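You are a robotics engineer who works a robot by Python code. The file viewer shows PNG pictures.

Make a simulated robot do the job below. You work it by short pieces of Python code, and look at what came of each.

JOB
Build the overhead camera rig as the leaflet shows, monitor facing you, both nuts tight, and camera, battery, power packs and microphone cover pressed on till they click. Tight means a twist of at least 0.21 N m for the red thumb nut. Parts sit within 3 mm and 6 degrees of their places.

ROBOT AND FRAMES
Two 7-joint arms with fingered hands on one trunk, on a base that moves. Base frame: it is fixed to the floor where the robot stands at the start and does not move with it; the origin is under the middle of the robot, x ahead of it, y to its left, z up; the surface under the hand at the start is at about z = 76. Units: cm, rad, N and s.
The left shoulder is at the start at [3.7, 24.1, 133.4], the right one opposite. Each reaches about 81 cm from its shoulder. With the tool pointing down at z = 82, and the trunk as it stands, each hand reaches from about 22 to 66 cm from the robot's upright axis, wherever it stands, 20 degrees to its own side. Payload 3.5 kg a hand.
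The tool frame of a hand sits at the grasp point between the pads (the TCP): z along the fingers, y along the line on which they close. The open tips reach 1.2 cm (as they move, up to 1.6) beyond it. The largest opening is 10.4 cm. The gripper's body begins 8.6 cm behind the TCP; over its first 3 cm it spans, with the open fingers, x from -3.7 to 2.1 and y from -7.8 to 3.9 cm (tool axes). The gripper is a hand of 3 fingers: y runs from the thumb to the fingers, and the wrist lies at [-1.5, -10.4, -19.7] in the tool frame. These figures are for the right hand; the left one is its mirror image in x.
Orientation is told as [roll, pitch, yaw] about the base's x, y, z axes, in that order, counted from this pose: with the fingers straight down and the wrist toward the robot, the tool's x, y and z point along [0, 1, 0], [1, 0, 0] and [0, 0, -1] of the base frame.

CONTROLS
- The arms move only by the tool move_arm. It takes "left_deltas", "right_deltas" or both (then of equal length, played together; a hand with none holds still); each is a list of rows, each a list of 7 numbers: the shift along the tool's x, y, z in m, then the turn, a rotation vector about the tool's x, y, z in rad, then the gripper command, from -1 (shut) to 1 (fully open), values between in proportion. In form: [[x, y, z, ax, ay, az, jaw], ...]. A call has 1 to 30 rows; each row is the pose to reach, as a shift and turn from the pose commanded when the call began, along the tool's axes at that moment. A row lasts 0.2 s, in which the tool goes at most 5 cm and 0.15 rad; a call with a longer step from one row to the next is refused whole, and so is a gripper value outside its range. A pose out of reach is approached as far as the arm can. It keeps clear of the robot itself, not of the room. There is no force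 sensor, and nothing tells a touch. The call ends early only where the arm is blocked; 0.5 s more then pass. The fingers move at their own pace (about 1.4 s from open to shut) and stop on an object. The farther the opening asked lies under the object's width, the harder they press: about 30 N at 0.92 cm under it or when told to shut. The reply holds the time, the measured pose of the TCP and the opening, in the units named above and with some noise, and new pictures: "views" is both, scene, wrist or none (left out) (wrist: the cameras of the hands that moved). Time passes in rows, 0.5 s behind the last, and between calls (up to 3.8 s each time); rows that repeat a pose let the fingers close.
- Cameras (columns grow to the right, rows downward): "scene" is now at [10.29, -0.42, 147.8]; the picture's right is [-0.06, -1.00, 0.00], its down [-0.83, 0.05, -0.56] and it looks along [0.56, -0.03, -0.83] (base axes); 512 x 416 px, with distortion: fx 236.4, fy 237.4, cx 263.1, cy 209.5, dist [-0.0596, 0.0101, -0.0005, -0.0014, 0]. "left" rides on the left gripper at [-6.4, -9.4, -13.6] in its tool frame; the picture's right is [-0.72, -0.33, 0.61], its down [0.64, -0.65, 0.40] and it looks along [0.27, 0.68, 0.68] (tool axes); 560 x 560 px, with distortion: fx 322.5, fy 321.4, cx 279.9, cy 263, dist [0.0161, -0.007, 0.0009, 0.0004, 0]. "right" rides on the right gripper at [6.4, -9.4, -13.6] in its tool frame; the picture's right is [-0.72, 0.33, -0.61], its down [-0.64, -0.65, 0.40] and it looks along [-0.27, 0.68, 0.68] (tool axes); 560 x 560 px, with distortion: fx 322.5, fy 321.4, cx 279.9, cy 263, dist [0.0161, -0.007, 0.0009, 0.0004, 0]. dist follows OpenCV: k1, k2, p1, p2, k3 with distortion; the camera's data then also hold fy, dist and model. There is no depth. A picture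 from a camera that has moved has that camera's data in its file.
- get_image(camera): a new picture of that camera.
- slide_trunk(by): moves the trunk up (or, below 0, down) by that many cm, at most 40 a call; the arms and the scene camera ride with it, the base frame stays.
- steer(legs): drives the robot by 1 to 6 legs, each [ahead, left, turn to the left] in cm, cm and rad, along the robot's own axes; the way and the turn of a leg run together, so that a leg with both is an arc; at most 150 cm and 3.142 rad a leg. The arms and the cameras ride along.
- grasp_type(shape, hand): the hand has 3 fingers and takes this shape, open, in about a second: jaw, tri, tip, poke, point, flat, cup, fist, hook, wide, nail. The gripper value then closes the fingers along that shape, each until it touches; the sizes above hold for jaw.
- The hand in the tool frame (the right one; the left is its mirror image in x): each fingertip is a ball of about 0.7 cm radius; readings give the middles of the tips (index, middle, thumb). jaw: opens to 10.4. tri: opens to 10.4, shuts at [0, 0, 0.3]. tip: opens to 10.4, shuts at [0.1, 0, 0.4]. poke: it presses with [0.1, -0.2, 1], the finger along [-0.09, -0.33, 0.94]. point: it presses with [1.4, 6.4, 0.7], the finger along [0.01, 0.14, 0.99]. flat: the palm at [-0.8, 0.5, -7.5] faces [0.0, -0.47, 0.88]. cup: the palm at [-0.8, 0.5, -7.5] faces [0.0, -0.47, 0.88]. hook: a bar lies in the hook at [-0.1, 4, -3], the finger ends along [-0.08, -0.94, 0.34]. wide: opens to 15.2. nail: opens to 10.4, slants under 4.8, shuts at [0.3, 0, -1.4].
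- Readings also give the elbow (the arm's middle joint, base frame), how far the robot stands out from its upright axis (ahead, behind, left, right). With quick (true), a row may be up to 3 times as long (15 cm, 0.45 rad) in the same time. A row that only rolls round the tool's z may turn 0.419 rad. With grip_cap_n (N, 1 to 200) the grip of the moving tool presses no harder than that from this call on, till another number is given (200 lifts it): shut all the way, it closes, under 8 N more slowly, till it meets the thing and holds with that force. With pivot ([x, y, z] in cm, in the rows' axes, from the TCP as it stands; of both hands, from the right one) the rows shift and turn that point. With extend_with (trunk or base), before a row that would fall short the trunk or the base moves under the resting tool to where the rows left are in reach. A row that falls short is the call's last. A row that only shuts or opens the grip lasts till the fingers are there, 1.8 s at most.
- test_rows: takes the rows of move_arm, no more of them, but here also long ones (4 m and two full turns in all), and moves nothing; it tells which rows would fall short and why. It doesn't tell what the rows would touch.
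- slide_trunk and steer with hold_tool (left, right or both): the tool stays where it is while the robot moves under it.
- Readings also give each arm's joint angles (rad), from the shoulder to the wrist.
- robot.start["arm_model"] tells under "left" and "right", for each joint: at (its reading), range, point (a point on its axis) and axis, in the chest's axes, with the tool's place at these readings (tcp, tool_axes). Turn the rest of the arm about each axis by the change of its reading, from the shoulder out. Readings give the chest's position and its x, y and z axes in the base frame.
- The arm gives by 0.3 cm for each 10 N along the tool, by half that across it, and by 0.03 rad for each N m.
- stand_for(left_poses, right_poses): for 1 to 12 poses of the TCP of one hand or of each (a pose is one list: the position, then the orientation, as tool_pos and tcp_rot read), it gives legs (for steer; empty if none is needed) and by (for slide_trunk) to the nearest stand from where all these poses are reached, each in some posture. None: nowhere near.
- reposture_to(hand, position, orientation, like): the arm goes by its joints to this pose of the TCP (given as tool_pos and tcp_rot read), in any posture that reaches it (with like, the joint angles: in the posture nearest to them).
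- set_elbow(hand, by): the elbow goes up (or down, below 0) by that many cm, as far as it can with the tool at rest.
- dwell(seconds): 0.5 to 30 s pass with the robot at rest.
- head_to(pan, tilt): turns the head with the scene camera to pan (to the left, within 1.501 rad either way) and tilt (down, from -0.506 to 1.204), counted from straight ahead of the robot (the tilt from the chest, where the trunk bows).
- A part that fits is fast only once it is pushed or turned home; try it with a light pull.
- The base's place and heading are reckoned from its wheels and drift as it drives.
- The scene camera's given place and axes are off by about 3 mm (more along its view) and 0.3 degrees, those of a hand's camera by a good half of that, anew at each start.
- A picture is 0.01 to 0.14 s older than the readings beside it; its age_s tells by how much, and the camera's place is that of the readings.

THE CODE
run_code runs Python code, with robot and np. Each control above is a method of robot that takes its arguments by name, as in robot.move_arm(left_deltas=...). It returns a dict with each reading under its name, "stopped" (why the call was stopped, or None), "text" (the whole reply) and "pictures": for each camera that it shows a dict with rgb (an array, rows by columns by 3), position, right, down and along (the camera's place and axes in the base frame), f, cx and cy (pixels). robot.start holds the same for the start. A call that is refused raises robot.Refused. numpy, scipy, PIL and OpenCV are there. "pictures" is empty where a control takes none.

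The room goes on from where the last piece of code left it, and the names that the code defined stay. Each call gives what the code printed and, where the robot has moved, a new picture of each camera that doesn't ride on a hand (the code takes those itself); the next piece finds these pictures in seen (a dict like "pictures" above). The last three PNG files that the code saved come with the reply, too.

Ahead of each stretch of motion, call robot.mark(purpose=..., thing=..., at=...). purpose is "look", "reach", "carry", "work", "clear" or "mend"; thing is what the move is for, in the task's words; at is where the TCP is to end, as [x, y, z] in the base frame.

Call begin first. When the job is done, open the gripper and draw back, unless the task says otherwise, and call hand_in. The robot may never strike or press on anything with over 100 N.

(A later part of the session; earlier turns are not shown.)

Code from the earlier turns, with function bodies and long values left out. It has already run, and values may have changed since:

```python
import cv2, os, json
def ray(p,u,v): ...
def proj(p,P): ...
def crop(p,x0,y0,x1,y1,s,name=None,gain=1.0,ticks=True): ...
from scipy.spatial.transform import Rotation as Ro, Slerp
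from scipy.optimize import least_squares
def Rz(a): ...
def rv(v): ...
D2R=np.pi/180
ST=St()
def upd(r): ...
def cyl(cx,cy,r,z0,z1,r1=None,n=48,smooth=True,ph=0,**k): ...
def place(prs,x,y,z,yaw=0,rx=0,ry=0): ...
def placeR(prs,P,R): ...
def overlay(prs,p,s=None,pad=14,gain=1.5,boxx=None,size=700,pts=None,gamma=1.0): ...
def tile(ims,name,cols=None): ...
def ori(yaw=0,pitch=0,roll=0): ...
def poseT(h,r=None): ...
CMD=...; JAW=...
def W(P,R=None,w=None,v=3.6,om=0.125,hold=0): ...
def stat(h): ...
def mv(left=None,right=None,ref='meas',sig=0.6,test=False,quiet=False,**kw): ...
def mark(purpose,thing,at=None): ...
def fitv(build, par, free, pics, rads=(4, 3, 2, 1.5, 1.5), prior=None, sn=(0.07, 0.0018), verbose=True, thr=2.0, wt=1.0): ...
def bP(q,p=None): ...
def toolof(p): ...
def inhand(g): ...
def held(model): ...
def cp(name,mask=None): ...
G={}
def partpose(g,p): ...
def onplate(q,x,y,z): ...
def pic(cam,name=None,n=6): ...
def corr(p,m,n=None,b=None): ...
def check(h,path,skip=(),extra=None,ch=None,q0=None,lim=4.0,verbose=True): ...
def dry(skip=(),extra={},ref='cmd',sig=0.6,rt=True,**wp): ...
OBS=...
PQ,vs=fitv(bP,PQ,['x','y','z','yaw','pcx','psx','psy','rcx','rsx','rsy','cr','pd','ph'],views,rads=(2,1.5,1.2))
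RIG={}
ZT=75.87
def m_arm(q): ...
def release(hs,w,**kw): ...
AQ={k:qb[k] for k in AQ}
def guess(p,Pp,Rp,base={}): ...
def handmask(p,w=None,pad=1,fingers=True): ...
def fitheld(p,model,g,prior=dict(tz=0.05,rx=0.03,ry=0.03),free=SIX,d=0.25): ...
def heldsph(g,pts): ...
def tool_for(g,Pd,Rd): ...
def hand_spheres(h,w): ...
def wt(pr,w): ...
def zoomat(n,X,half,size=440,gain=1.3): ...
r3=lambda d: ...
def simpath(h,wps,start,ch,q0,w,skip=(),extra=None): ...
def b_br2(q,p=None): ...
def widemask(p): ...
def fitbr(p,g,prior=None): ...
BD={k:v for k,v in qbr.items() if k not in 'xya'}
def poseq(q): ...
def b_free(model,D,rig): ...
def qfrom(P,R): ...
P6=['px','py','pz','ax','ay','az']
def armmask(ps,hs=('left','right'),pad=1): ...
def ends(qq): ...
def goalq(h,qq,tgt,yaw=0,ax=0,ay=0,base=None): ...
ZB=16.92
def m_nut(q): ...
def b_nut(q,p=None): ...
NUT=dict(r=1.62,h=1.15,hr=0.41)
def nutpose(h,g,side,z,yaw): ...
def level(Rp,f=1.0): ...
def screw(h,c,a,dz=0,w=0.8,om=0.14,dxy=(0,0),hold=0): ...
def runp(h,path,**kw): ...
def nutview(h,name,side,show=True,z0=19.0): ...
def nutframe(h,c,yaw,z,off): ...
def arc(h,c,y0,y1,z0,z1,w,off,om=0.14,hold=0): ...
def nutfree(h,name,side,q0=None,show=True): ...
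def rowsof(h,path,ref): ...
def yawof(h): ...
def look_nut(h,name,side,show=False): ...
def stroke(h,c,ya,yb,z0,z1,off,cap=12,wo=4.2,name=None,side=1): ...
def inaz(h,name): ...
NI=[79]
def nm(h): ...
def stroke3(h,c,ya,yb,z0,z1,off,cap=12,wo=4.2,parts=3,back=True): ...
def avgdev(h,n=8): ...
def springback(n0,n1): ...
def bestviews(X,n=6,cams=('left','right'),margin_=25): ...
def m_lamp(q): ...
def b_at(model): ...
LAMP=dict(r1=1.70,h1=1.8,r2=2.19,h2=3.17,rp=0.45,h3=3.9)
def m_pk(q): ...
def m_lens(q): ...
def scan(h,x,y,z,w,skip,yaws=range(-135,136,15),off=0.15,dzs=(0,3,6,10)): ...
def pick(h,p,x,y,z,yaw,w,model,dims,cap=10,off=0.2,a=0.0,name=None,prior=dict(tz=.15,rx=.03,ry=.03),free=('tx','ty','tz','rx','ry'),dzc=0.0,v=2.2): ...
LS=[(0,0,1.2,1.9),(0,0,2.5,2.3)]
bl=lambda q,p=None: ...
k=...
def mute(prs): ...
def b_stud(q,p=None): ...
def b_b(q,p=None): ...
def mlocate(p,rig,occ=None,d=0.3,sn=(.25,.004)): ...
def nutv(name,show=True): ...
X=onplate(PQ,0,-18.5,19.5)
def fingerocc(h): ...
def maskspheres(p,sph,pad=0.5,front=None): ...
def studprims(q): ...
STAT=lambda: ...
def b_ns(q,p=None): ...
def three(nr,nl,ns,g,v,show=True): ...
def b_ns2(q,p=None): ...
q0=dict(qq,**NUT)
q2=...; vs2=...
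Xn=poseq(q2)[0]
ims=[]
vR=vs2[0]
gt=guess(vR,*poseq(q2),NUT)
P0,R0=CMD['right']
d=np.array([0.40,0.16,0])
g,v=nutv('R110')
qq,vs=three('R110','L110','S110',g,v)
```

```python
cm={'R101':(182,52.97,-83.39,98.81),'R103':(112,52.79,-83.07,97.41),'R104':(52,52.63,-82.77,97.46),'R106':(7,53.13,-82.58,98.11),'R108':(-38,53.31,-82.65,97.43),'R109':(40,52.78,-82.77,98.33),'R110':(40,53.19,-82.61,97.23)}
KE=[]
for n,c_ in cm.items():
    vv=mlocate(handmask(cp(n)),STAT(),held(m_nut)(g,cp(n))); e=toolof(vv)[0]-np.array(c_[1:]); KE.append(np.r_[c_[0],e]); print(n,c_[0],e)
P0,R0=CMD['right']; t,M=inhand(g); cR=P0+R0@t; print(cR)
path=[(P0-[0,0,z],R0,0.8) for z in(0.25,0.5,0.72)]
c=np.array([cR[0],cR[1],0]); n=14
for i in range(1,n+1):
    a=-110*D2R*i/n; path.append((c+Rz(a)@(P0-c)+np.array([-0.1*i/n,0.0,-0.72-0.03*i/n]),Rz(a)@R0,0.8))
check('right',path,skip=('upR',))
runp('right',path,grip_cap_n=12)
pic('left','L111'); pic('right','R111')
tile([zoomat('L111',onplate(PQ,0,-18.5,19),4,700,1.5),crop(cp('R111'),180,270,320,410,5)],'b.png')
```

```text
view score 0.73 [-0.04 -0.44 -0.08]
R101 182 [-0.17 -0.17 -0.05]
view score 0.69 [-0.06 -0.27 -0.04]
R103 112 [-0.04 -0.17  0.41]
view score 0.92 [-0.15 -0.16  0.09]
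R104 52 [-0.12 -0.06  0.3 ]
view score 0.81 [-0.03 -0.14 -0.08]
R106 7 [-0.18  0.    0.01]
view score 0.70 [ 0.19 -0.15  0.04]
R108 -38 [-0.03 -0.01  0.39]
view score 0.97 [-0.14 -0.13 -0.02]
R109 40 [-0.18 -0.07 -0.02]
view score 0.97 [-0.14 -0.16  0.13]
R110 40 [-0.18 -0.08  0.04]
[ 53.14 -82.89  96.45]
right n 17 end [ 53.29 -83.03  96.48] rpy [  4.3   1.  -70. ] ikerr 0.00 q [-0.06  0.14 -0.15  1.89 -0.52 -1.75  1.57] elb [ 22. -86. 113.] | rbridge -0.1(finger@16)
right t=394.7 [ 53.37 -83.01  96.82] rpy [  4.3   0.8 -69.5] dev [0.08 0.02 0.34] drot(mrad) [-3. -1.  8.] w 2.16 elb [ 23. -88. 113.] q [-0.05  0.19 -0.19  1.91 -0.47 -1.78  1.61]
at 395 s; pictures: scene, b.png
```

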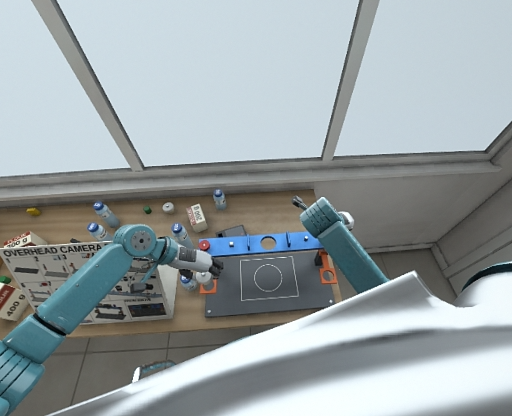

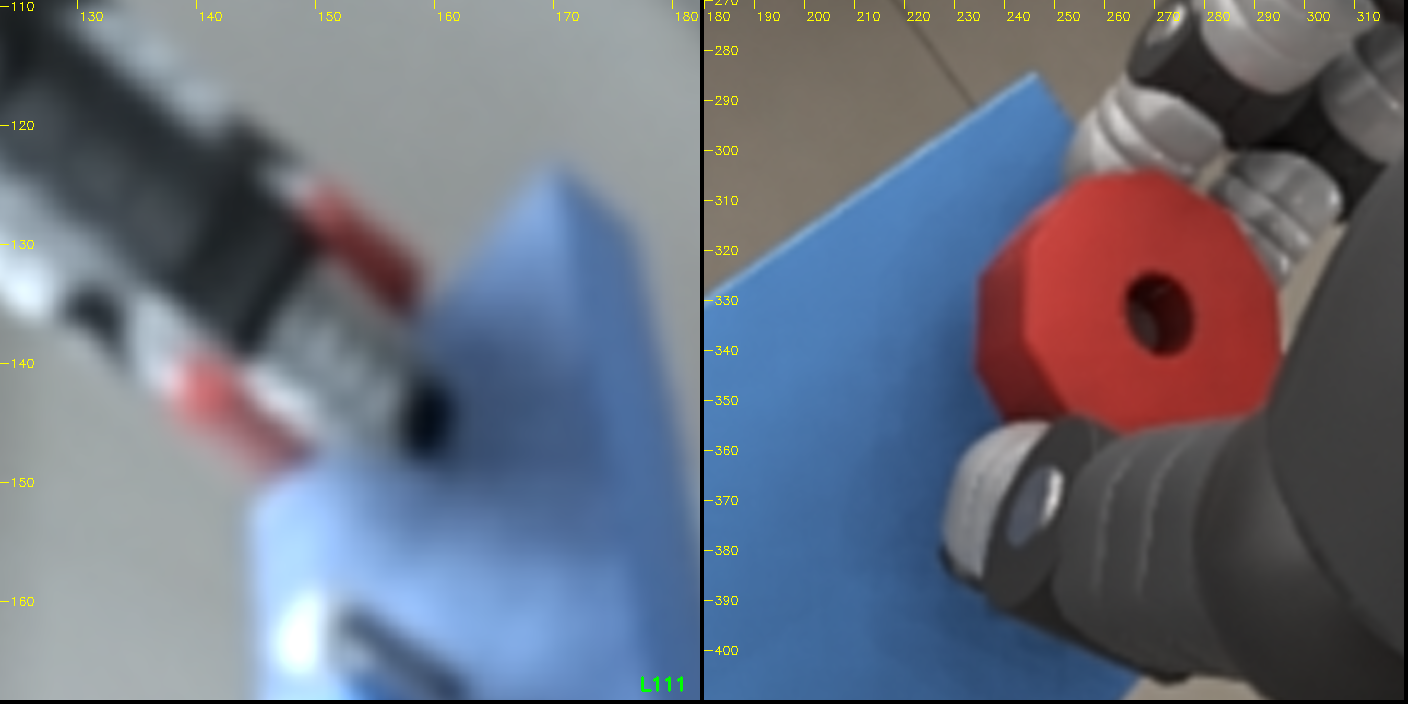

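```python
OFFR=(-0.25,-0.22)
_nutframe=nutframe
def nutframe(h,c,yaw,z,off):
    if h=='right': c=np.array([c[0],c[1]+0.075*np.clip((yaw/D2R-60)/110,-1,1)])
    return _nutframe(h,c,yaw,z,off)
cR=np.array([53.08,-82.9]); YR=[-70*D2R]
def strokeR(z0,z1,ya=180*D2R,yb=-65*D2R,cap=12):
    n=nm('right')
    runp('right',[(*CMD['right'],4.2)]+arc('right',cR,YR[0],ya,CMD['right'][0][2]+0.15,z0+0.05,4.2,OFFR,om=0.1485)) ; YR[0]=ya
    pic('right',n+'a'); a0=inaz('right',n+'a')
    runp('right',[(*CMD['right'],0.8)]+arc('right',cR,ya,yb,z0,z1,0.8,OFFR,om=0.1485),grip_cap_n=cap); YR[0]=yb
    pic('right',n); a1=inaz('right',n); print('lag',(a1-a0+12)%36-12,ST.r['right_fingertips']); return n
P0,R0=CMD['right']
release(['right'],4.2)
pre=[(P0+[0,0,0.3],R0,4.2),(*nutframe('right',cR,-66*D2R,96.85,OFFR),4.2)]
path=pre+arc('right',cR,-66*D2R,180*D2R,96.85,96.82,4.2,OFFR,om=0.1485)
print(len(path)); check('right',path,skip=('upR',)); print(robot.test_rows(right_deltas=rowsof('right',path[1:],CMD['right']))['text'][:200])
```

```text
right t=396.5 [ 53.18 -83.1   96.55] rpy [  4.13   0.97 -69.73] dev [-0.11 -0.06  0.07] drot(mrad) [-1.  2.  4.] w 4.25 elb [ 23. -88. 113.] q [-0.06  0.19 -0.19  1.9  -0.47 -1.78  1.61]
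31
right n 31 end [ 52.86 -83.08  96.82] rpy [  0.   0. 180.] ikerr 0.01 q [ 0.8   0.77 -1.19  1.26  1.52 -1.73 -2.45] elb [ 42. -97. 127.] | rbridge 0.4(finger@30)
right hand would fall short: row 22, 23, 24, 25, 26, 27, 28, 29, 30 (row 22: the arm would meet the robot's body; short by 0.0 cm and 2.409 rad; another posture of the arm reaches the last pose; with
at 397 s; pictures: scene
```

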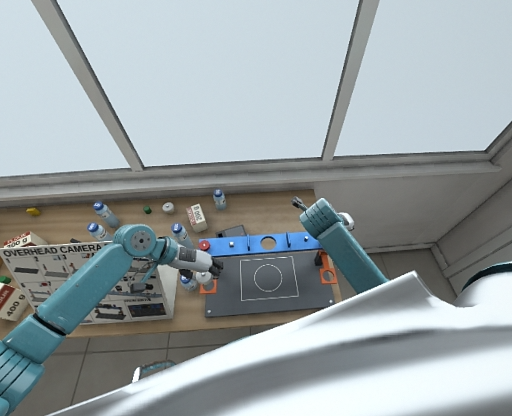

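```python
def rowsof(h,path,ref):
    P0,R0=ref; rows=[]; prev=np.zeros(3)
    for P,R,w in path:
        r=Ro.from_matrix(R0.T@R).as_rotvec(); a=np.linalg.norm(r)
        if a>1e-6:
            alt=r*(1-2*np.pi/a)
            if np.linalg.norm(alt-prev)<np.linalg.norm(r-prev): r=alt
        prev=r; rows.append([*(R0.T@(P-P0)/100),*r,float(np.clip(2*w/10.4-1,-1,1))])
    return [[float(x) for x in r] for r in rows]
def runu(h,path,quiet=False,**kw):
    assert len(path)<=30,len(path)
    r=upd(robot.move_arm(**{h+'_deltas':rowsof(h,path,CMD[h])},views='none',**kw))
    CMD[h]=(np.array(path[-1][0],float),path[-1][1]); JAW[h]=path[-1][2]
    if not quiet: stat(h)
    return r
path=[(*nutframe('right',cR,-66*D2R,96.85,OFFR),4.2)]+arc('right',cR,-66*D2R,180*D2R,96.85,96.82,4.2,OFFR,om=0.1485)
rows=np.array(rowsof('right',path,CMD['right'])); print(len(rows),np.linalg.norm(np.diff(np.vstack([np.zeros(3),rows[:,3:6]]),axis=0),axis=1).max())
print(robot.test_rows(right_deltas=rows.tolist())['text'][:200])
```

```text
30 0.14889791799037624
every row is in reach
right fingertips at the last pose, as now bent (base frame): [[34.4, -93.6, 96.4], [34.8, -91.9, 96.4], [40.1, -94.0, 96.6]]
at 397 s; pictures: scene
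```

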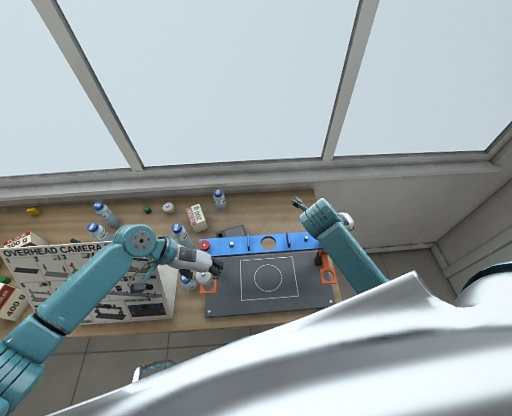

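```python
mark('work','red thumb nut',[53.08,-82.9,96.6])
runu('right',path); YR[0]=180*D2R
pic('right','R112a'); a0=inaz('right','R112a')
runu('right',[(*CMD['right'],0.8)]+arc('right',cR,180*D2R,-65*D2R,96.74,96.62,0.8,OFFR,om=0.1485),grip_cap_n=12); YR[0]=-65*D2R
pic('right','R112'); a1=inaz('right','R112'); print(ST.r['right_fingertips'])
def strokeR(z0,z1,ya=180*D2R,yb=-65*D2R,cap=12):
    n=nm('right')
    runu('right',[(*CMD['right'],4.2)]+arc('right',cR,YR[0],ya,CMD['right'][0][2]+0.05,z0+0.03,4.2,OFFR,om=0.1485),quiet=True) ; YR[0]=ya
    pic('right',n+'a'); a0=inaz('right',n+'a')
    runu('right',[(*CMD['right'],0.8)]+arc('right',cR,ya,yb,z0,z1,0.8,OFFR,om=0.1485),grip_cap_n=cap); YR[0]=yb
    pic('right',n); a1=inaz('right',n); print('lag',(a1-a0+12)%36-12,ST.r['right_fingertips']); return n
NI[0]=112
tile([crop(cp(k),200,280,320,400,5) for k in['R111','R112a','R112']],'b.png')
```

```text
right t=403.1 [ 52.76 -82.96  96.95] rpy [  -0.11    0.06 -179.97] dev [-0.1   0.11  0.13] drot(mrad) [ 2. -1.  0.] w 4.25 elb [ 42. -97. 127.] q [ 0.78  0.77 -1.15  1.26  1.5  -1.74 -2.45]
R112a score 0.65 in-hand az 28.6 t [-0.28 -0.14  0.8 ]
right t=410.1 [ 53.35 -82.91  96.63] rpy [  0.23   0.17 -65.03] dev [-0.05  0.16  0.01] drot(mrad) [ 4. -2. -1.] w 2.72 elb [ 24. -90. 114.] q [-0.02  0.26 -0.26  1.88 -0.41 -1.82  1.58]
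R112 score 0.77 in-hand az 28.8 t [-0.38  0.08  0.8 ]
[[0.56, 1.83, 0.42], [-1.25, 1.8, 0.3], [-0.01, -2.17, 0.22]]
at 410 s; pictures: scene, b.png
```

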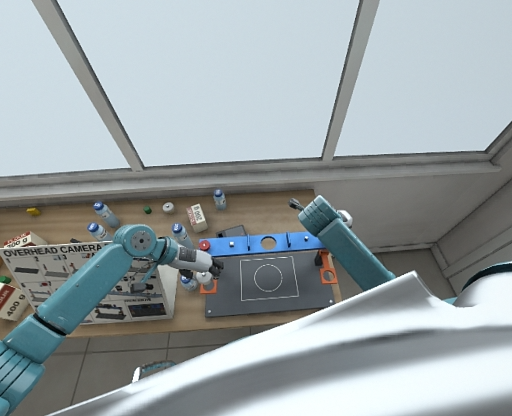

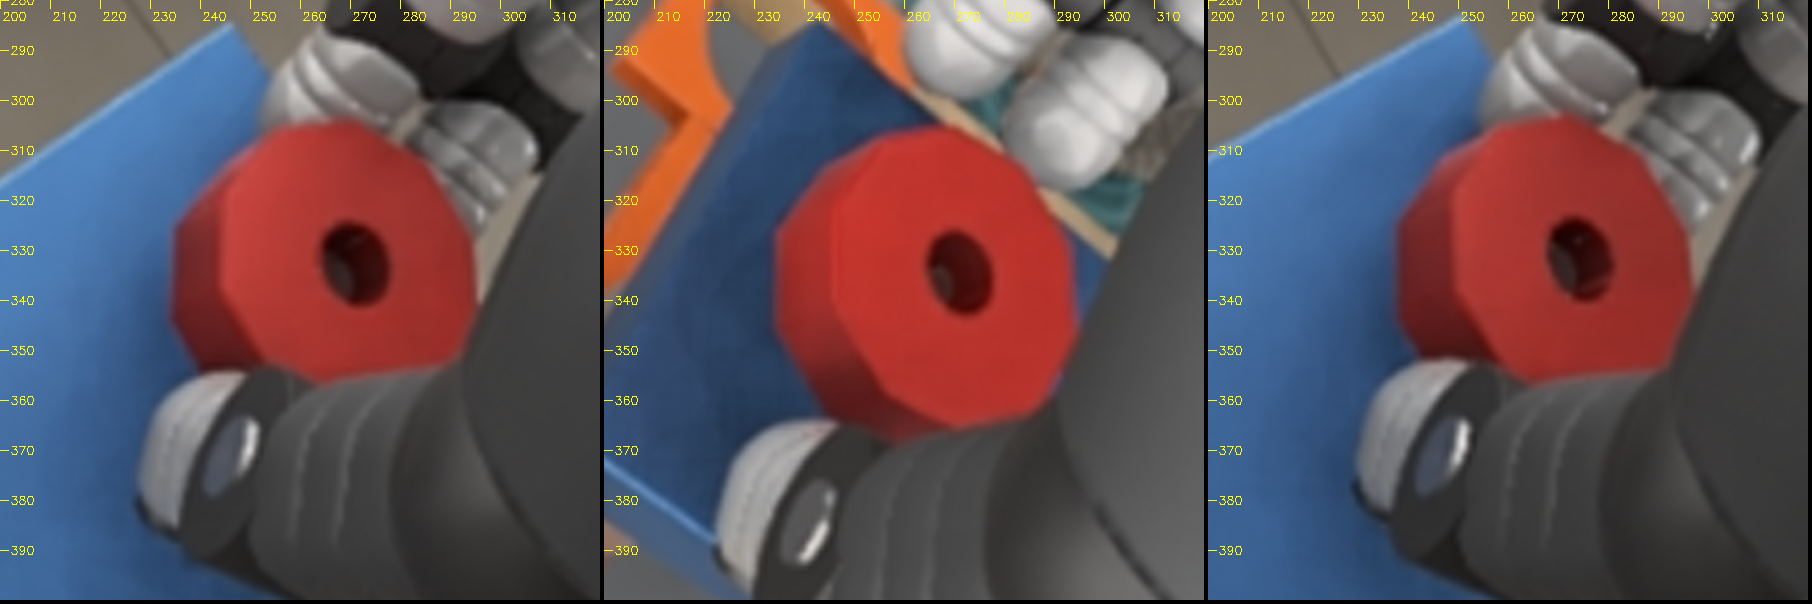

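```python
OFFR=(-0.28,-0.1)
n1=strokeR(96.70,96.58); n2=strokeR(96.66,96.55)
tile([crop(cp(k),220,290,310,380,5) for k in['R112',n1,n2+'a',n2]],'b.png')
```

```text
R113a score 0.70 in-hand az 0.2 t [-0.2  -0.04  0.78]
right t=424.4 [ 53.21 -82.75  96.73] rpy [ -0.11   0.23 -65.2 ] dev [-0.17  0.19  0.15] drot(mrad) [ 3.  3. -3.] w 2.7 elb [ 25. -90. 114.] q [ 0.    0.3  -0.3   1.88 -0.36 -1.85  1.63]
R113 score 0.76 in-hand az 34.3 t [-0.3   0.18  0.86]
lag -1.987904323751664 [[0.62, 1.9, 0.31], [-1.1, 1.92, 0.4], [0.13, -2.1, 0.33]]
R114a score 0.72 in-hand az 5.4 t [-0.31  0.04  0.83]
right t=438.7 [ 53.24 -82.88  96.65] rpy [  0.29  -0.06 -65.09] dev [-0.14  0.07  0.1 ] drot(mrad) [ 1. -5. -2.] w 2.62 elb [ 26. -91. 114.] q [ 0.02  0.36 -0.36  1.88 -0.31 -1.87  1.69]
R114 score 0.79 in-hand az 9.8 t [-0.44  0.14  0.89]
lag 4.339989832791069 [[0.59, 1.78, 0.35], [-1.07, 1.86, 0.44], [0.0, -2.11, 0.34]]
at 439 s; pictures: scene, b.png
```

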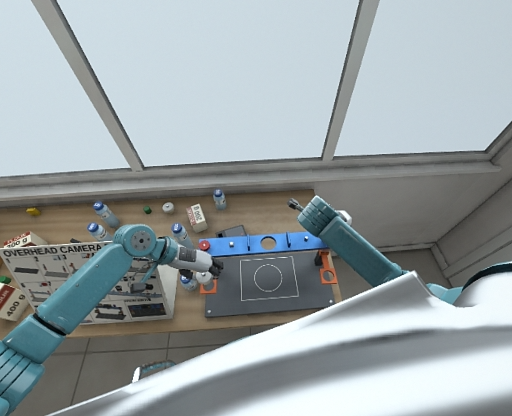

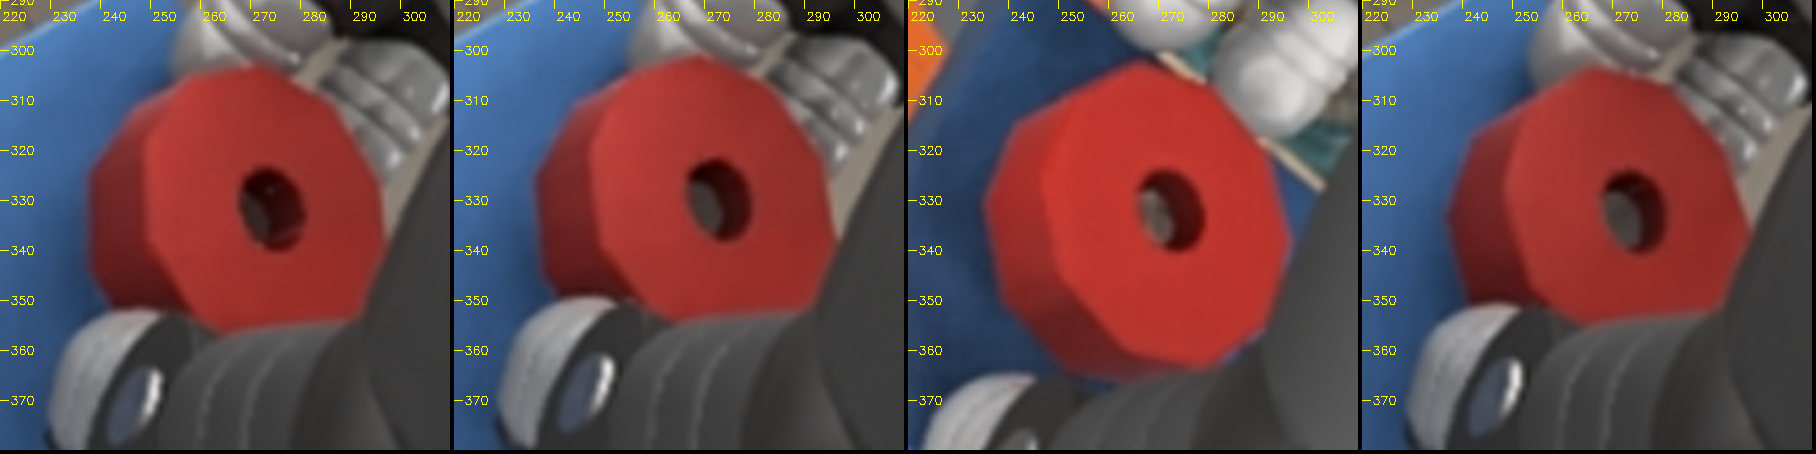

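```python
n1=strokeR(96.64,96.54); n2=strokeR(96.62,96.52,yb=-62*D2R)
tile([crop(cp(k),220,290,310,380,5) for k in[n1+'a',n1,n2+'a',n2]],'b.png')
```

```text
R115a score 0.69 in-hand az 14.6 t [-0.32 -0.01  0.86]
right t=453.2 [ 53.3  -82.88  96.63] rpy [  0.17  -0.   -64.8 ] dev [-0.08  0.07  0.09] drot(mrad) [ 1. -3.  3.] w 2.58 elb [ 27. -93. 115.] q [ 0.04  0.42 -0.42  1.88 -0.24 -1.89  1.76]
R115 score 0.79 in-hand az 19.5 t [-0.42  0.19  0.96]
lag 4.839181214141 [[0.56, 1.92, 0.23], [-1.07, 1.87, 0.38], [-0.03, -1.92, 0.25]]
R116a score 0.68 in-hand az 26.7 t [-0.27  0.01  0.9 ]
right t=467.6 [ 53.28 -82.81  96.59] rpy [  0.06  -0.17 -62.05] dev [-0.1   0.12  0.07] drot(mrad) [-2. -2. -1.] w 2.45 elb [ 27. -94. 115.] q [ 0.06  0.48 -0.48  1.9  -0.19 -1.87  1.78]
R116 score 0.75 in-hand az 28.9 t [-0.36  0.24  1.07]
lag 2.2597725053534745 [[0.62, 1.96, 0.35], [-1.2, 1.9, 0.29], [0.02, -1.98, 0.39]]
at 468 s; pictures: scene, b.png
```

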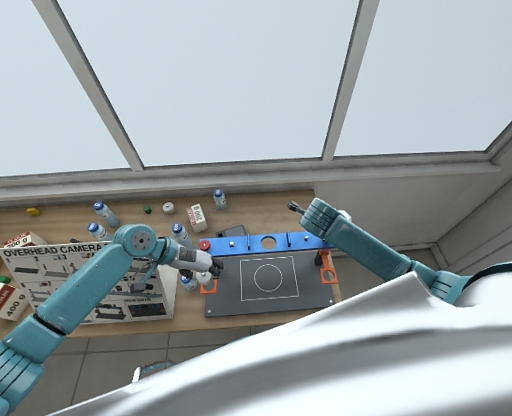

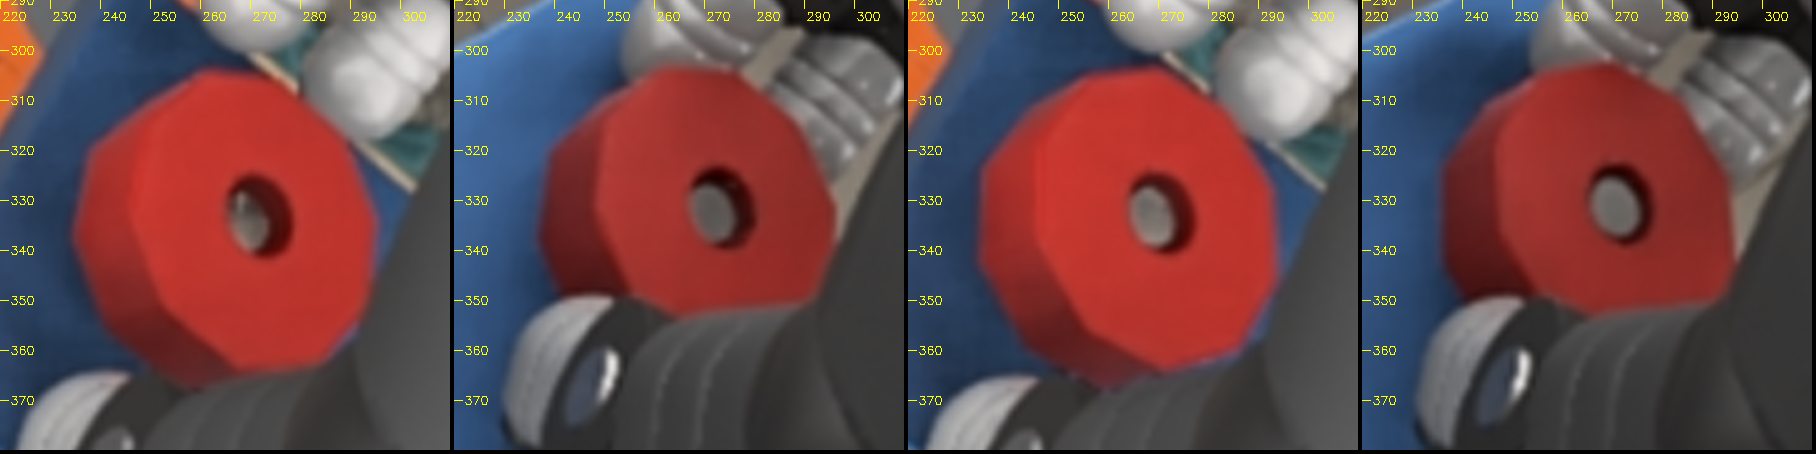

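```python
runu('right',[(*CMD['right'],4.2)]+arc('right',cR,YR[0],170*D2R,CMD['right'][0][2]+0.05,96.6,4.2,OFFR,om=0.1485),quiet=True); YR[0]=170*D2R
n=nm('right'); pic('right',n); inaz('right',n); ns=[n]
def twist(h): return Ro.from_matrix(poseT(h)[1]@CMD[h][1].T).as_rotvec()[2]*1e3
first=True
for d in(100,30,25,20,20,15):
    y1=YR[0]-d*D2R
    runu('right',([(*CMD['right'],0.8)] if first else [])+arc('right',cR,YR[0],y1,96.56,96.54,0.8,OFFR,om=0.14 if first else 0.09),grip_cap_n=22); YR[0]=y1; first=False
    n=nm('right'); pic('right',n); inaz('right',n); ns.append(n); print('   twist %.1f'%twist('right'),ST.r['right_fingertips'])
    if twist('right')>11: break
tile([crop(cp(k),220,290,310,380,4.2) for k in ns[-5:]],'b.png')
```

```text
R117 score 0.69 in-hand az 12.2 t [-0.35 -0.    0.94]
right t=478.7 [ 52.86 -82.74  96.55] rpy [-0.11  0.23 70.02] dev [ 0.   -0.04  0.01] drot(mrad) [-4. -1.  0.] w 2.32 elb [  34. -108.  133.] q [ 0.55  1.27 -1.26  1.76  1.65 -0.41 -0.8 ]
R118 score 0.66 in-hand az 16.4 t [-0.46  0.07  0.89]
   twist 0.3 [[0.53, 1.78, 0.39], [-1.11, 1.98, 0.44], [-0.09, -2.0, 0.38]]
right t=480.3 [ 52.9  -82.65  96.61] rpy [ 0.17 -0.06 40.28] dev [-0.08 -0.02  0.07] drot(mrad) [3. 1. 5.] w 2.31 elb [  32. -109.  132.] q [ 0.2   1.25 -0.95  1.94  0.52 -0.45  0.61]
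R119 score 0.79 in-hand az 11.8 t [-0.51  0.2   0.99]
   twist 4.9 [[0.53, 1.78, 0.39], [-1.17, 1.92, 0.34], [-0.04, -1.85, 0.24]]
right t=481.9 [ 52.85 -82.54  96.69] rpy [ 0.23 -0.11 15.07] dev [-0.26  0.1   0.15] drot(mrad) [ 4. -1.  1.] w 2.31 elb [  29. -108.  128.] q [ 0.02  1.14 -0.76  2.04  0.15 -0.82  1.16]
R120 score 0.76 in-hand az 22.2 t [-0.57  0.24  1.04]
   twist 1.2 [[0.53, 1.78, 0.39], [-1.17, 2.0, 0.33], [-0.32, -1.91, 0.22]]
right t=483.1 [ 53.17 -82.61  96.58] rpy [ 0.17  0.17 -4.58] dev [-0.04  0.06  0.04] drot(mrad) [3. 3. 7.] w 2.31 elb [  28. -106.  125.] q [-0.02  0.99 -0.69  2.07  0.05 -1.14  1.38]
R121 score 0.75 in-hand az 26.9 t [-0.55  0.13  0.95]
   twist 7.3 [[0.58, 1.73, 0.28], [-1.11, 1.91, 0.27], [-0.33, -1.98, 0.26]]
right t=484.4 [ 53.1  -82.59  96.49] rpy [ -0.06  -0.11 -24.18] dev [-0.19  0.16 -0.05] drot(mrad) [-2. -1. 14.] w 2.26 elb [  28. -103.  121.] q [ 0.01  0.84 -0.66  2.05 -0.03 -1.44  1.56]
R122 score 0.76 in-hand az 32.4 t [-0.54  0.15  0.99]
   twist 14.4 [[0.71, 1.73, 0.35], [-1.11, 1.91, 0.27], [-0.4, -2.02, 0.27]]
at 484 s; pictures: scene, b.png
```

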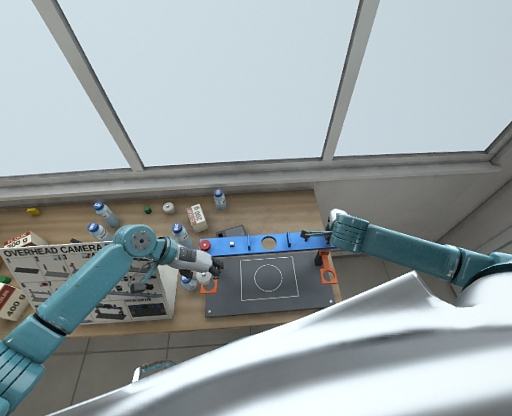

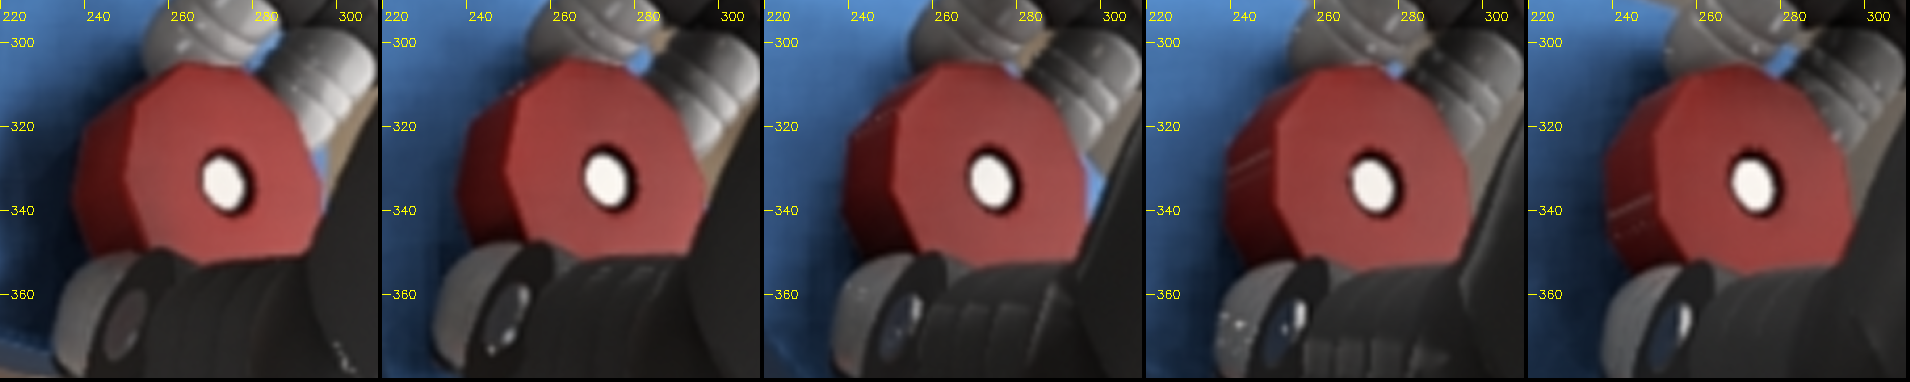

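```python
def springback(n0,n1):
    a=handmask(cp(n0)); b=handmask(cp(n1))
    ga=cv2.cvtColor(a['rgb'].astype(np.uint8),cv2.COLOR_RGB2GRAY); gb=cv2.cvtColor(b['rgb'].astype(np.uint8),cv2.COLOR_RGB2GRAY)
    m=((cv2.dilate(a['mask']|b['mask'],np.ones((41,41),np.uint8)))==0).astype(np.uint8)
    pts=cv2.goodFeaturesToTrack(ga,400,0.003,7,mask=m); p1,st,err=cv2.calcOpticalFlowPyrLK(ga,gb,pts,None,winSize=(17,17)); ok=st[:,0]==1
    A=pts[ok,0];B=p1[ok,0]; X=[]
    for u,v in A:
        d=ray(a,u,v); o=a['position']; c=[]
        for z,f in((95.3,lambda x:abs(x[0]-53)<3 and abs(x[1]+64.5)<21),(86.8,lambda x:42<x[0]<54 and abs(abs(x[1]+64.5)-18.5)<2.6),(ZT,lambda x:34<x[0]<88 and x[1]>-88),(0,lambda x:True)):
            if d[2]<0:
                x=o+d*(z-o[2])/d[2]
                if f(x): c.append(np.linalg.norm(x-o))
        if d[0]>0: c.append((90-o[0])/d[0]*np.linalg.norm(d))
        X.append(o+d/np.linalg.norm(d)*(min(c) if c else 200))
    X=np.array(X)
    f=lambda x: np.r_[(proj(corr(a,x),X)-B).ravel(),x[:3]/0.1*0.3]
    s=least_squares(f,np.zeros(6),loss='soft_l1',f_scale=0.15); vb=corr(a,s.x)
    (Pa,Ra),(Pb,Rb)=toolof(a),toolof(vb); print('n',len(X),'res %.2f'%np.median(np.abs(s.fun)),'tool shift',Pb-Pa,'rot mrad',Ro.from_matrix(Rb@Ra.T).as_rotvec()*1e3)
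release(['right'],4.4)
n=nm('right'); pic('right',n); springback('R122',n); inaz('right',n); springback('L91','L92')
tile([crop(cp(k),180,270,320,410,5) for k in['R122',n]],'b.png')
```

```text
right t=485.7 [ 53.08 -82.79  96.53] rpy [ -0.11  -0.23 -24.86] dev [-0.21 -0.04 -0.01] drot(mrad) [-3. -3.  2.] w 4.62 elb [  28. -103.  122.] q [ 0.01  0.83 -0.66  2.05 -0.03 -1.44  1.56]
n 80 res 0.92 tool shift [ 0.03 -0.25  0.13] rot mrad [ 1.47 -3.14 -6.04]
R123 score 0.76 in-hand az 32.6 t [-0.32 -0.01  0.95]
n 343 res 0.88 tool shift [-0.1   0.07 -0.05] rot mrad [  2.56  -3.03 -14.98]
at 486 s; pictures: scene, b.png
```

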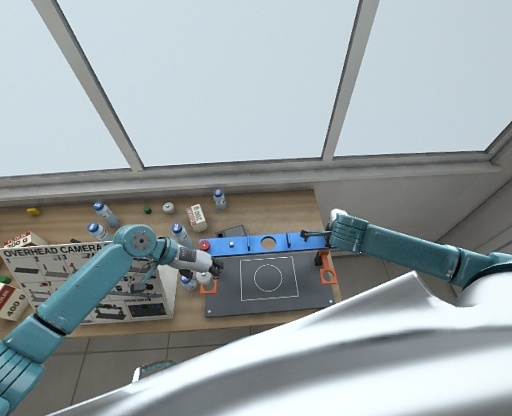

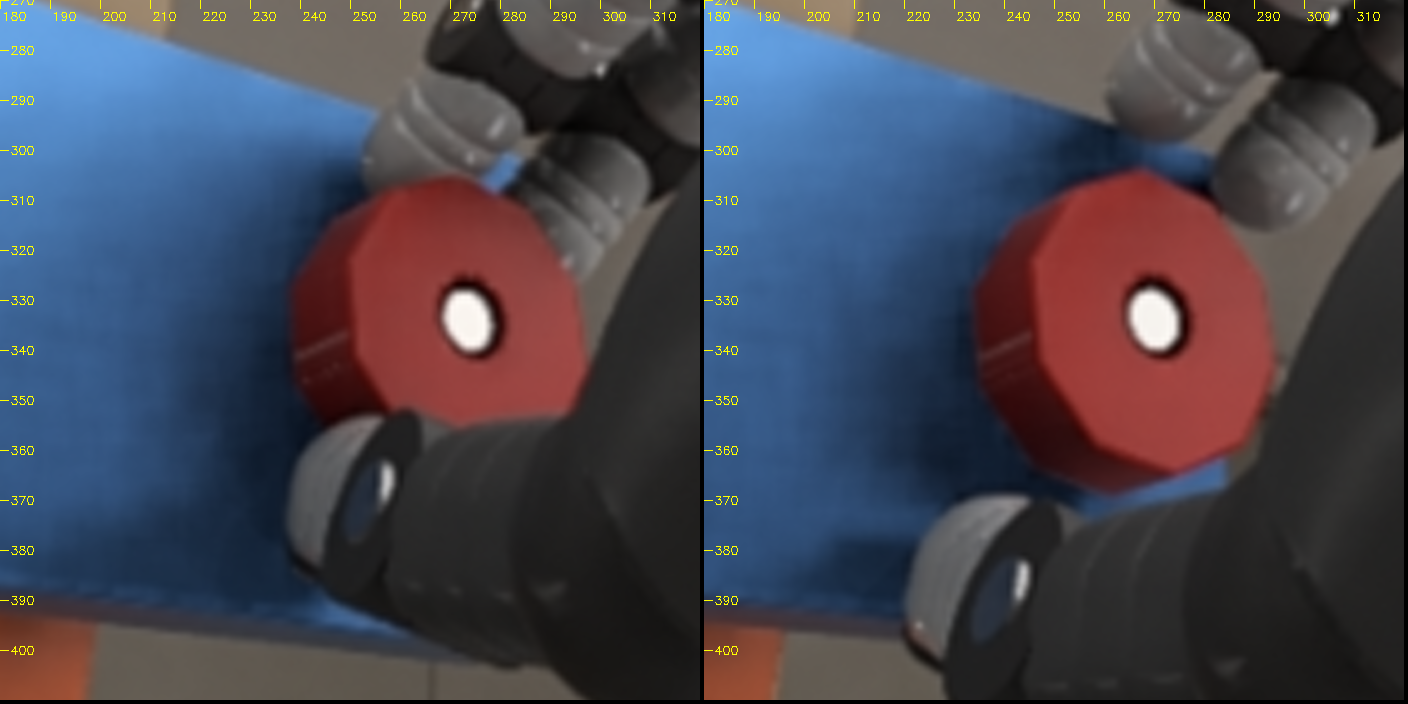

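```python
def depthpts(a,A):
    X=[]
    for u,v in A:
        d=ray(a,u,v); o=a['position']; c=[]
        for z,f in((95.3,lambda x:abs(x[0]-53)<3.1 and abs(x[1]+64.5)<21),(86.8,lambda x:42<x[0]<54 and abs(abs(x[1]+64.5)-18.5)<2.7),(ZT,lambda x:34<x[0]<88 and x[1]>-88.5),(0,lambda x:True)):
            if d[2]<0:
                x=o+d*(z-o[2])/d[2]
                if f(x): c.append(np.linalg.norm(x-o))
        if d[0]>0: c.append((90-o[0])/d[0]*np.linalg.norm(d))
        X.append(o+d/np.linalg.norm(d)*(min(c) if c else 200))
    return np.array(X)
def springback(n0,n1,show=False):
    a=handmask(cp(n0)); b=handmask(cp(n1))
    ga=cv2.GaussianBlur(cv2.cvtColor(a['rgb'].astype(np.float32),cv2.COLOR_RGB2GRAY),(0,0),1.0); gb=cv2.GaussianBlur(cv2.cvtColor(b['rgb'].astype(np.float32),cv2.COLOR_RGB2GRAY),(0,0),1.0)
    m=((cv2.dilate(a['mask']|b['mask'],np.ones((61,61),np.uint8)))==0); m[:12]=m[-12:]=False; m[:,:12]=m[:,-12:]=False
    gx=cv2.Sobel(ga,cv2.CV_32F,1,0)/8; gy=cv2.Sobel(ga,cv2.CV_32F,0,1)/8; mag=np.hypot(gx,gy)
    ys,xs=np.nonzero(m&(mag>2.0)); rng=np.random.default_rng(0); k=rng.choice(len(xs),min(5000,len(xs)),replace=False); xs,ys=xs[k],ys[k]
    X=depthpts(a,np.c_[xs,ys]); from scipy.ndimage import map_coordinates
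    Ia=ga[ys,xs]; wgt=1/np.maximum(mag[ys,xs],3)
    def f(x):
        q=proj(corr(a,x[:6]),X); return np.r_[(map_coordinates(gb,[q[:,1],q[:,0]],order=1)*(1+x[6])+x[7]-Ia)*wgt,x[:3]*0.5]
    best=None
    for rz in(0,.008,-.008):
      for k in range(3,6):
        x0=np.zeros(8); x0[k]=rz
        s=least_squares(f,x0,loss='cauchy',f_scale=0.5,x_scale=[.1,.1,.1,.003,.003,.003,.02,2],max_nfev=40)
        if best is None or s.cost<best.cost: best=s
    s=best; vb=corr(a,s.x[:6]); (Pa,Ra),(Pb,Rb)=toolof(a),toolof(vb); print(n0,n1,'n',len(X),'res %.2f'%np.median(np.abs(s.fun)),'tool shift',Pb-Pa,'rot mrad',Ro.from_matrix(Rb@Ra.T).as_rotvec()*1e3)
springback('R122','R123'); springback('L91','L92')
tile([crop(cp('R122'),0,0,560,560,1.5),np.clip(128+3*(cp('R122')['rgb'].astype(float)-cp('R123')['rgb']),0,255).astype(np.uint8)],'b.png')
```

```text
R122 R123 n 5000 res 0.28 tool shift [-0.03 -0.2  -0.02] rot mrad [ -4.6   -0.68 -10.72]
L91 L92 n 5000 res 0.41 tool shift [-0.03  0.01 -0.03] rot mrad [  4.32  -0.37 -12.6 ]
at 486 s; pictures: b.png
```

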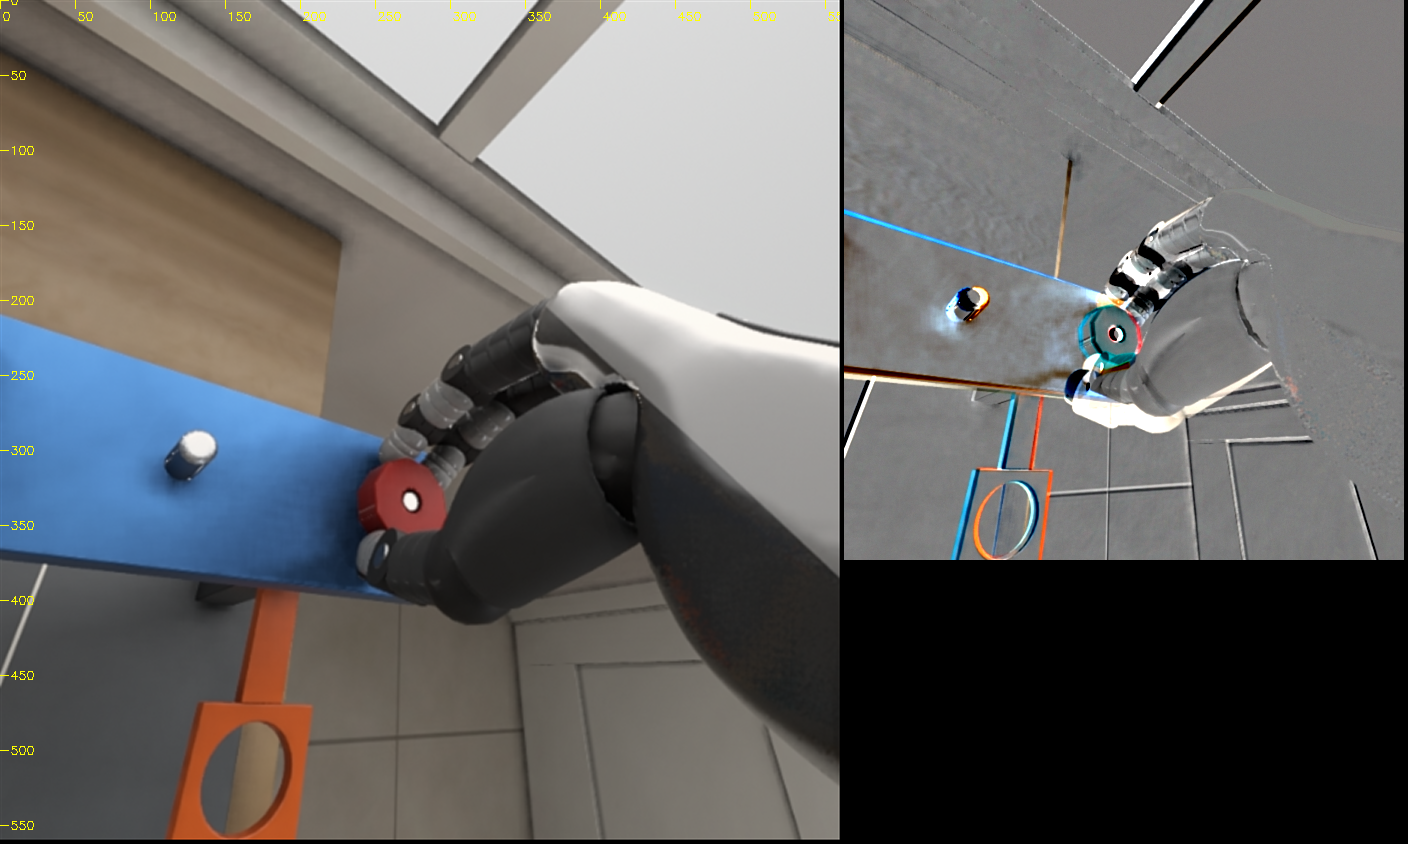

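```python
RIG['nutR']=place(m_nut(NUT),*onplate(PQ,-0.01,-18.45,18.38),8*D2R)
RIG['nutL']=place(m_nut(NUT),*onplate(PQ,-0.03,18.48,18.38),27*D2R)
OBS['nutR']=place([cyl(0,0,1.62,0,1.4,n=10)],*onplate(PQ,0,-18.5,18.15))
P0,R0=CMD['right']; Pr=np.array([49,-90,108.]); 
wr=[W(P0+[0,0,3.5],R0,4.6),W(Pr,ori(55*D2R),5.6)]
p=cp('L111'); g=G['left']=fitheld(p,m_lamp,G['left'],prior=dict(tz=.15,rx=.05,ry=.05),free=['tx','ty','tz','rx','ry'])
print(r3(AQ))
def b_armf(side):
    return lambda q,p=None: placeR(m_arm(AQ),onplate(PQ,q['cx'],18.5*side+q['cy'],9+q['cz']),Rz(PQ['yaw']+q['a'])@rv([0,q['dr'],0]))
print(np.abs(b_armf(1)(dict(cx=0,cy=0,cz=0,a=0,dr=0))[0].V-RIG['armL'][0].V).max())
Ph,Rh=tool_for(g,onplate(PQ,-8.5,18.5,11.0),level(CMD['left'][1]@inhand(g)[1],0.5))
wl=[W(Ph,Rh,0.8,v=1.2)]
dry(right=wr,left=wl,extra={'left':heldsph(g,LS)},skip=('nutR','upR'))
```

```text
score 0.52 {'tx': 0.107, 'ty': 0.032, 'tz': 2.78, 'rx': 0.012, 'ry': -0.016}
{'L': 8.514, 'rs': 4.756, 'rt': 0.719, 'hr': 1.786, 'nw': 1.786, 'nt': 0.745, 'ss': 2.745, 'sh': 1.949, 'hs': 1.695}
0.059505401699183835
right n 14 end [ 49. -90. 108.] rpy [ 0.  0. 55.] ikerr 0.00 q [-0.21  1.91 -0.68  2.15  0.01  0.05  1.25] elb [  32. -110.  151.] | rbridge 1.0(finger@0)
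left n 6 end [ 44.45 -45.97  90.94] rpy [  0.5  -0.4 -88. ] ikerr 0.00 q [ 0.55  0.36 -1.03  1.29  1.29 -1.08 -1.27] elb [ 21. -24. 119.] | armL 0.6(held@5), postL 2.7(held@5), rbridge 3.3(held@0)
arm-arm 21.5
every row is in reach
at 486 s; pictures: scene
```

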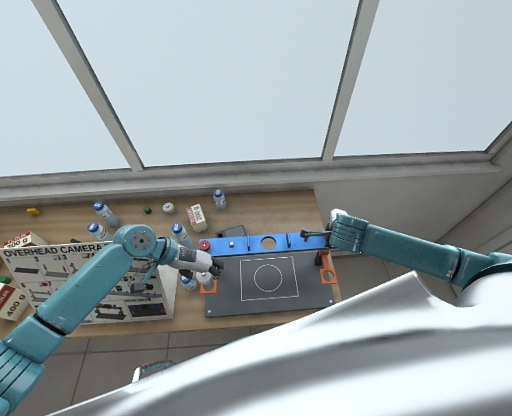

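```python
mark('clear','red thumb nut',Pr)
mv(right=[W(P0+[0,0,4],R0,5.0)],left=wl,ref='cmd')
upd(robot.set_elbow(hand='right',by=-10)); stat('right')
wr=[W(Pr,ori(55*D2R),5.6)]
dry(right=wr,skip=('nutR','upR'))
```

```text
left t=487.3 [ 44.46 -45.86  91.1 ] rpy [  0.29  -0.17 -87.95] dev [0.01 0.11 0.16] drot(mrad) [3. 3. 1.] w 3.72 elb [ 21. -24. 119.] q [ 0.55  0.36 -1.02  1.3   1.28 -1.08 -1.26]
right t=487.3 [ 53.28 -82.72 100.52] rpy [ -0.11  -0.23 -24.86] dev [-0.01  0.03 -0.02] drot(mrad) [-3. -3.  2.] w 4.91 elb [  29. -104.  122.] q [ 0.02  0.87 -0.61  2.17  0.04 -1.55  1.53]
right t=489.2 [ 53.38 -82.69 100.54] rpy [ -0.11  -0.06 -24.75] dev [ 0.09  0.05 -0.  ] drot(mrad) [-2. -0.  4.] w 4.91 elb [ 17. -84. 113.] q [-0.22 -0.01  0.11  2.17 -0.34 -1.4   0.56]
right n 13 end [ 49. -90. 108.] rpy [ 0.  0. 55.] ikerr 0.00 q [-0.58  0.79  0.53  2.15  1.3  -1.2  -0.64] elb [  17. -107.  125.] | 
arm-arm 25.0
every row is in reach
at 489 s; pictures: scene
```

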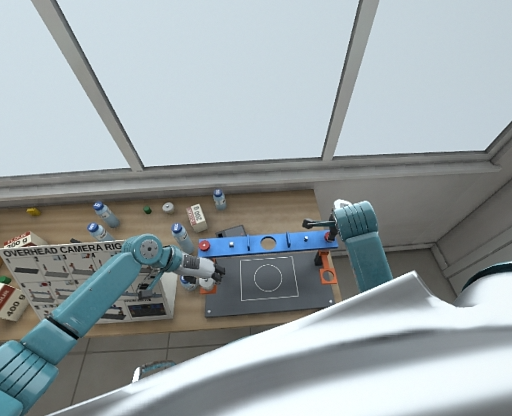

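```python
mv(right=wr,ref='cmd')
def grab():
    NI[0]+=1; k=NI[0]
    for c in('left','right','scene'): pic(c,c[0].upper()+str(k))
    return k
def views3(k,h,heldprims,stat_,cams='LRS',X=None):
    vs=[]; sph=fingerocc(h)
    for c in cams:
        p=cp(c+str(k))
        if c=='S':
            armmask(p); m=p['mask']
            if X is not None:
                u,v=proj(p,X); cv2.circle(m,(int(u),int(v)),14,0,-1); maskspheres(p,sph,front=X)
        else:
            handmask(p)
            if c!=h[0].upper(): maskspheres(p,sph,front=X)
        v=mlocate(p,stat_,heldprims)
        if c==h[0].upper(): handmask(v,fingers=False)
        vs.append(v)
    return vs
def show3(prs,vs,X,half=4.5,name='b.png',gain=1.2):
    ims=[]
    for w_ in vs:
        u,v_=proj(w_,X); r=half*w_['f']/((X-w_['position'])@w_['along']); ims.append(overlay(prs,w_,boxx=(int(u-r),int(v_-r),int(u+r),int(v_+r)),size=min(900,1920//len(vs)),gain=gain))
    tile(ims,name)
BASE=lambda: RIG['bridge']+RIG['upL'][:1]+RIG['upR'][:1]+RIG['nutL']+RIG['nutR']+RIG['postR']+RIG['postL']+bP(PQ)
k=grab(); p=cp('L%d'%k); g=G['left']=fitheld(p,m_lamp,G['left'],prior=dict(tz=.15,rx=.05,ry=.05),free=['tx','ty','tz','rx','ry'])
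X=onplate(PQ,-8.5,18.5,11.5)
vs=views3(k,'left',held(m_lamp)(g,p)+RIG['armL'],BASE(),X=X)
q0=dict(qfrom(*partpose(g,vs[0])),cx=0,cy=0,cz=0,a=0,dr=0)
bl=lambda q,p=None: BASE()+[wt(x,3) for x in b_armf(1)(q)+placeR(m_lamp(LAMP),*poseq(q))]
qq,vs=fitv(bl,q0,['px','py','pz','ax','ay','cx','cy','cz','a','dr'],vs,rads=(5,4,3,2,1.5,1.2),sn=(.1,.002),wt=.3,prior=dict(ax=.05,ay=.05,cx=.1,cy=.1,cz=.1,dr=.02))
def ringc(q,side): return Rz(-PQ['yaw'])@(onplate(PQ,q['cx'],18.5*side+q['cy'],9+q['cz'])+Rz(PQ['yaw']+q['a'])@rv([0,q['dr'],0])@[-AQ['L'],0,AQ['rt']]-onplate(PQ,0,0,0))
print('ring',ringc(qq,1)); show3(bl(qq),vs,X)
```

```text
right t=492.4 [ 48.99 -90.03 108.05] rpy [-0.4   0.   55.12] dev [-0.01 -0.03  0.05] drot(mrad) [-4. -6.  2.] w 5.48 elb [  18. -109.  128.] q [-0.69  0.91  0.53  2.15  1.35 -1.06 -0.6 ]
Traceback (most recent call last):
  File "code212", line 27, in <module>
    k=grab(); p=cp('L%d'%k); g=G['left']=fitheld(p,m_lamp,G['left'],prior=dict(tz=.15,rx=.05,ry=.05),free=['tx','ty','tz','rx','ry'])
  File "code212", line 4, in grab
    for c in('left','right','scene'): pic(c,c[0].upper()+str(k))
                                      ~~~^^^^^^^^^^^^^^^^^^^^^^^
TypeError: grab() takes 0 positional arguments but 2 were given
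at 492 s; pictures: scene
```

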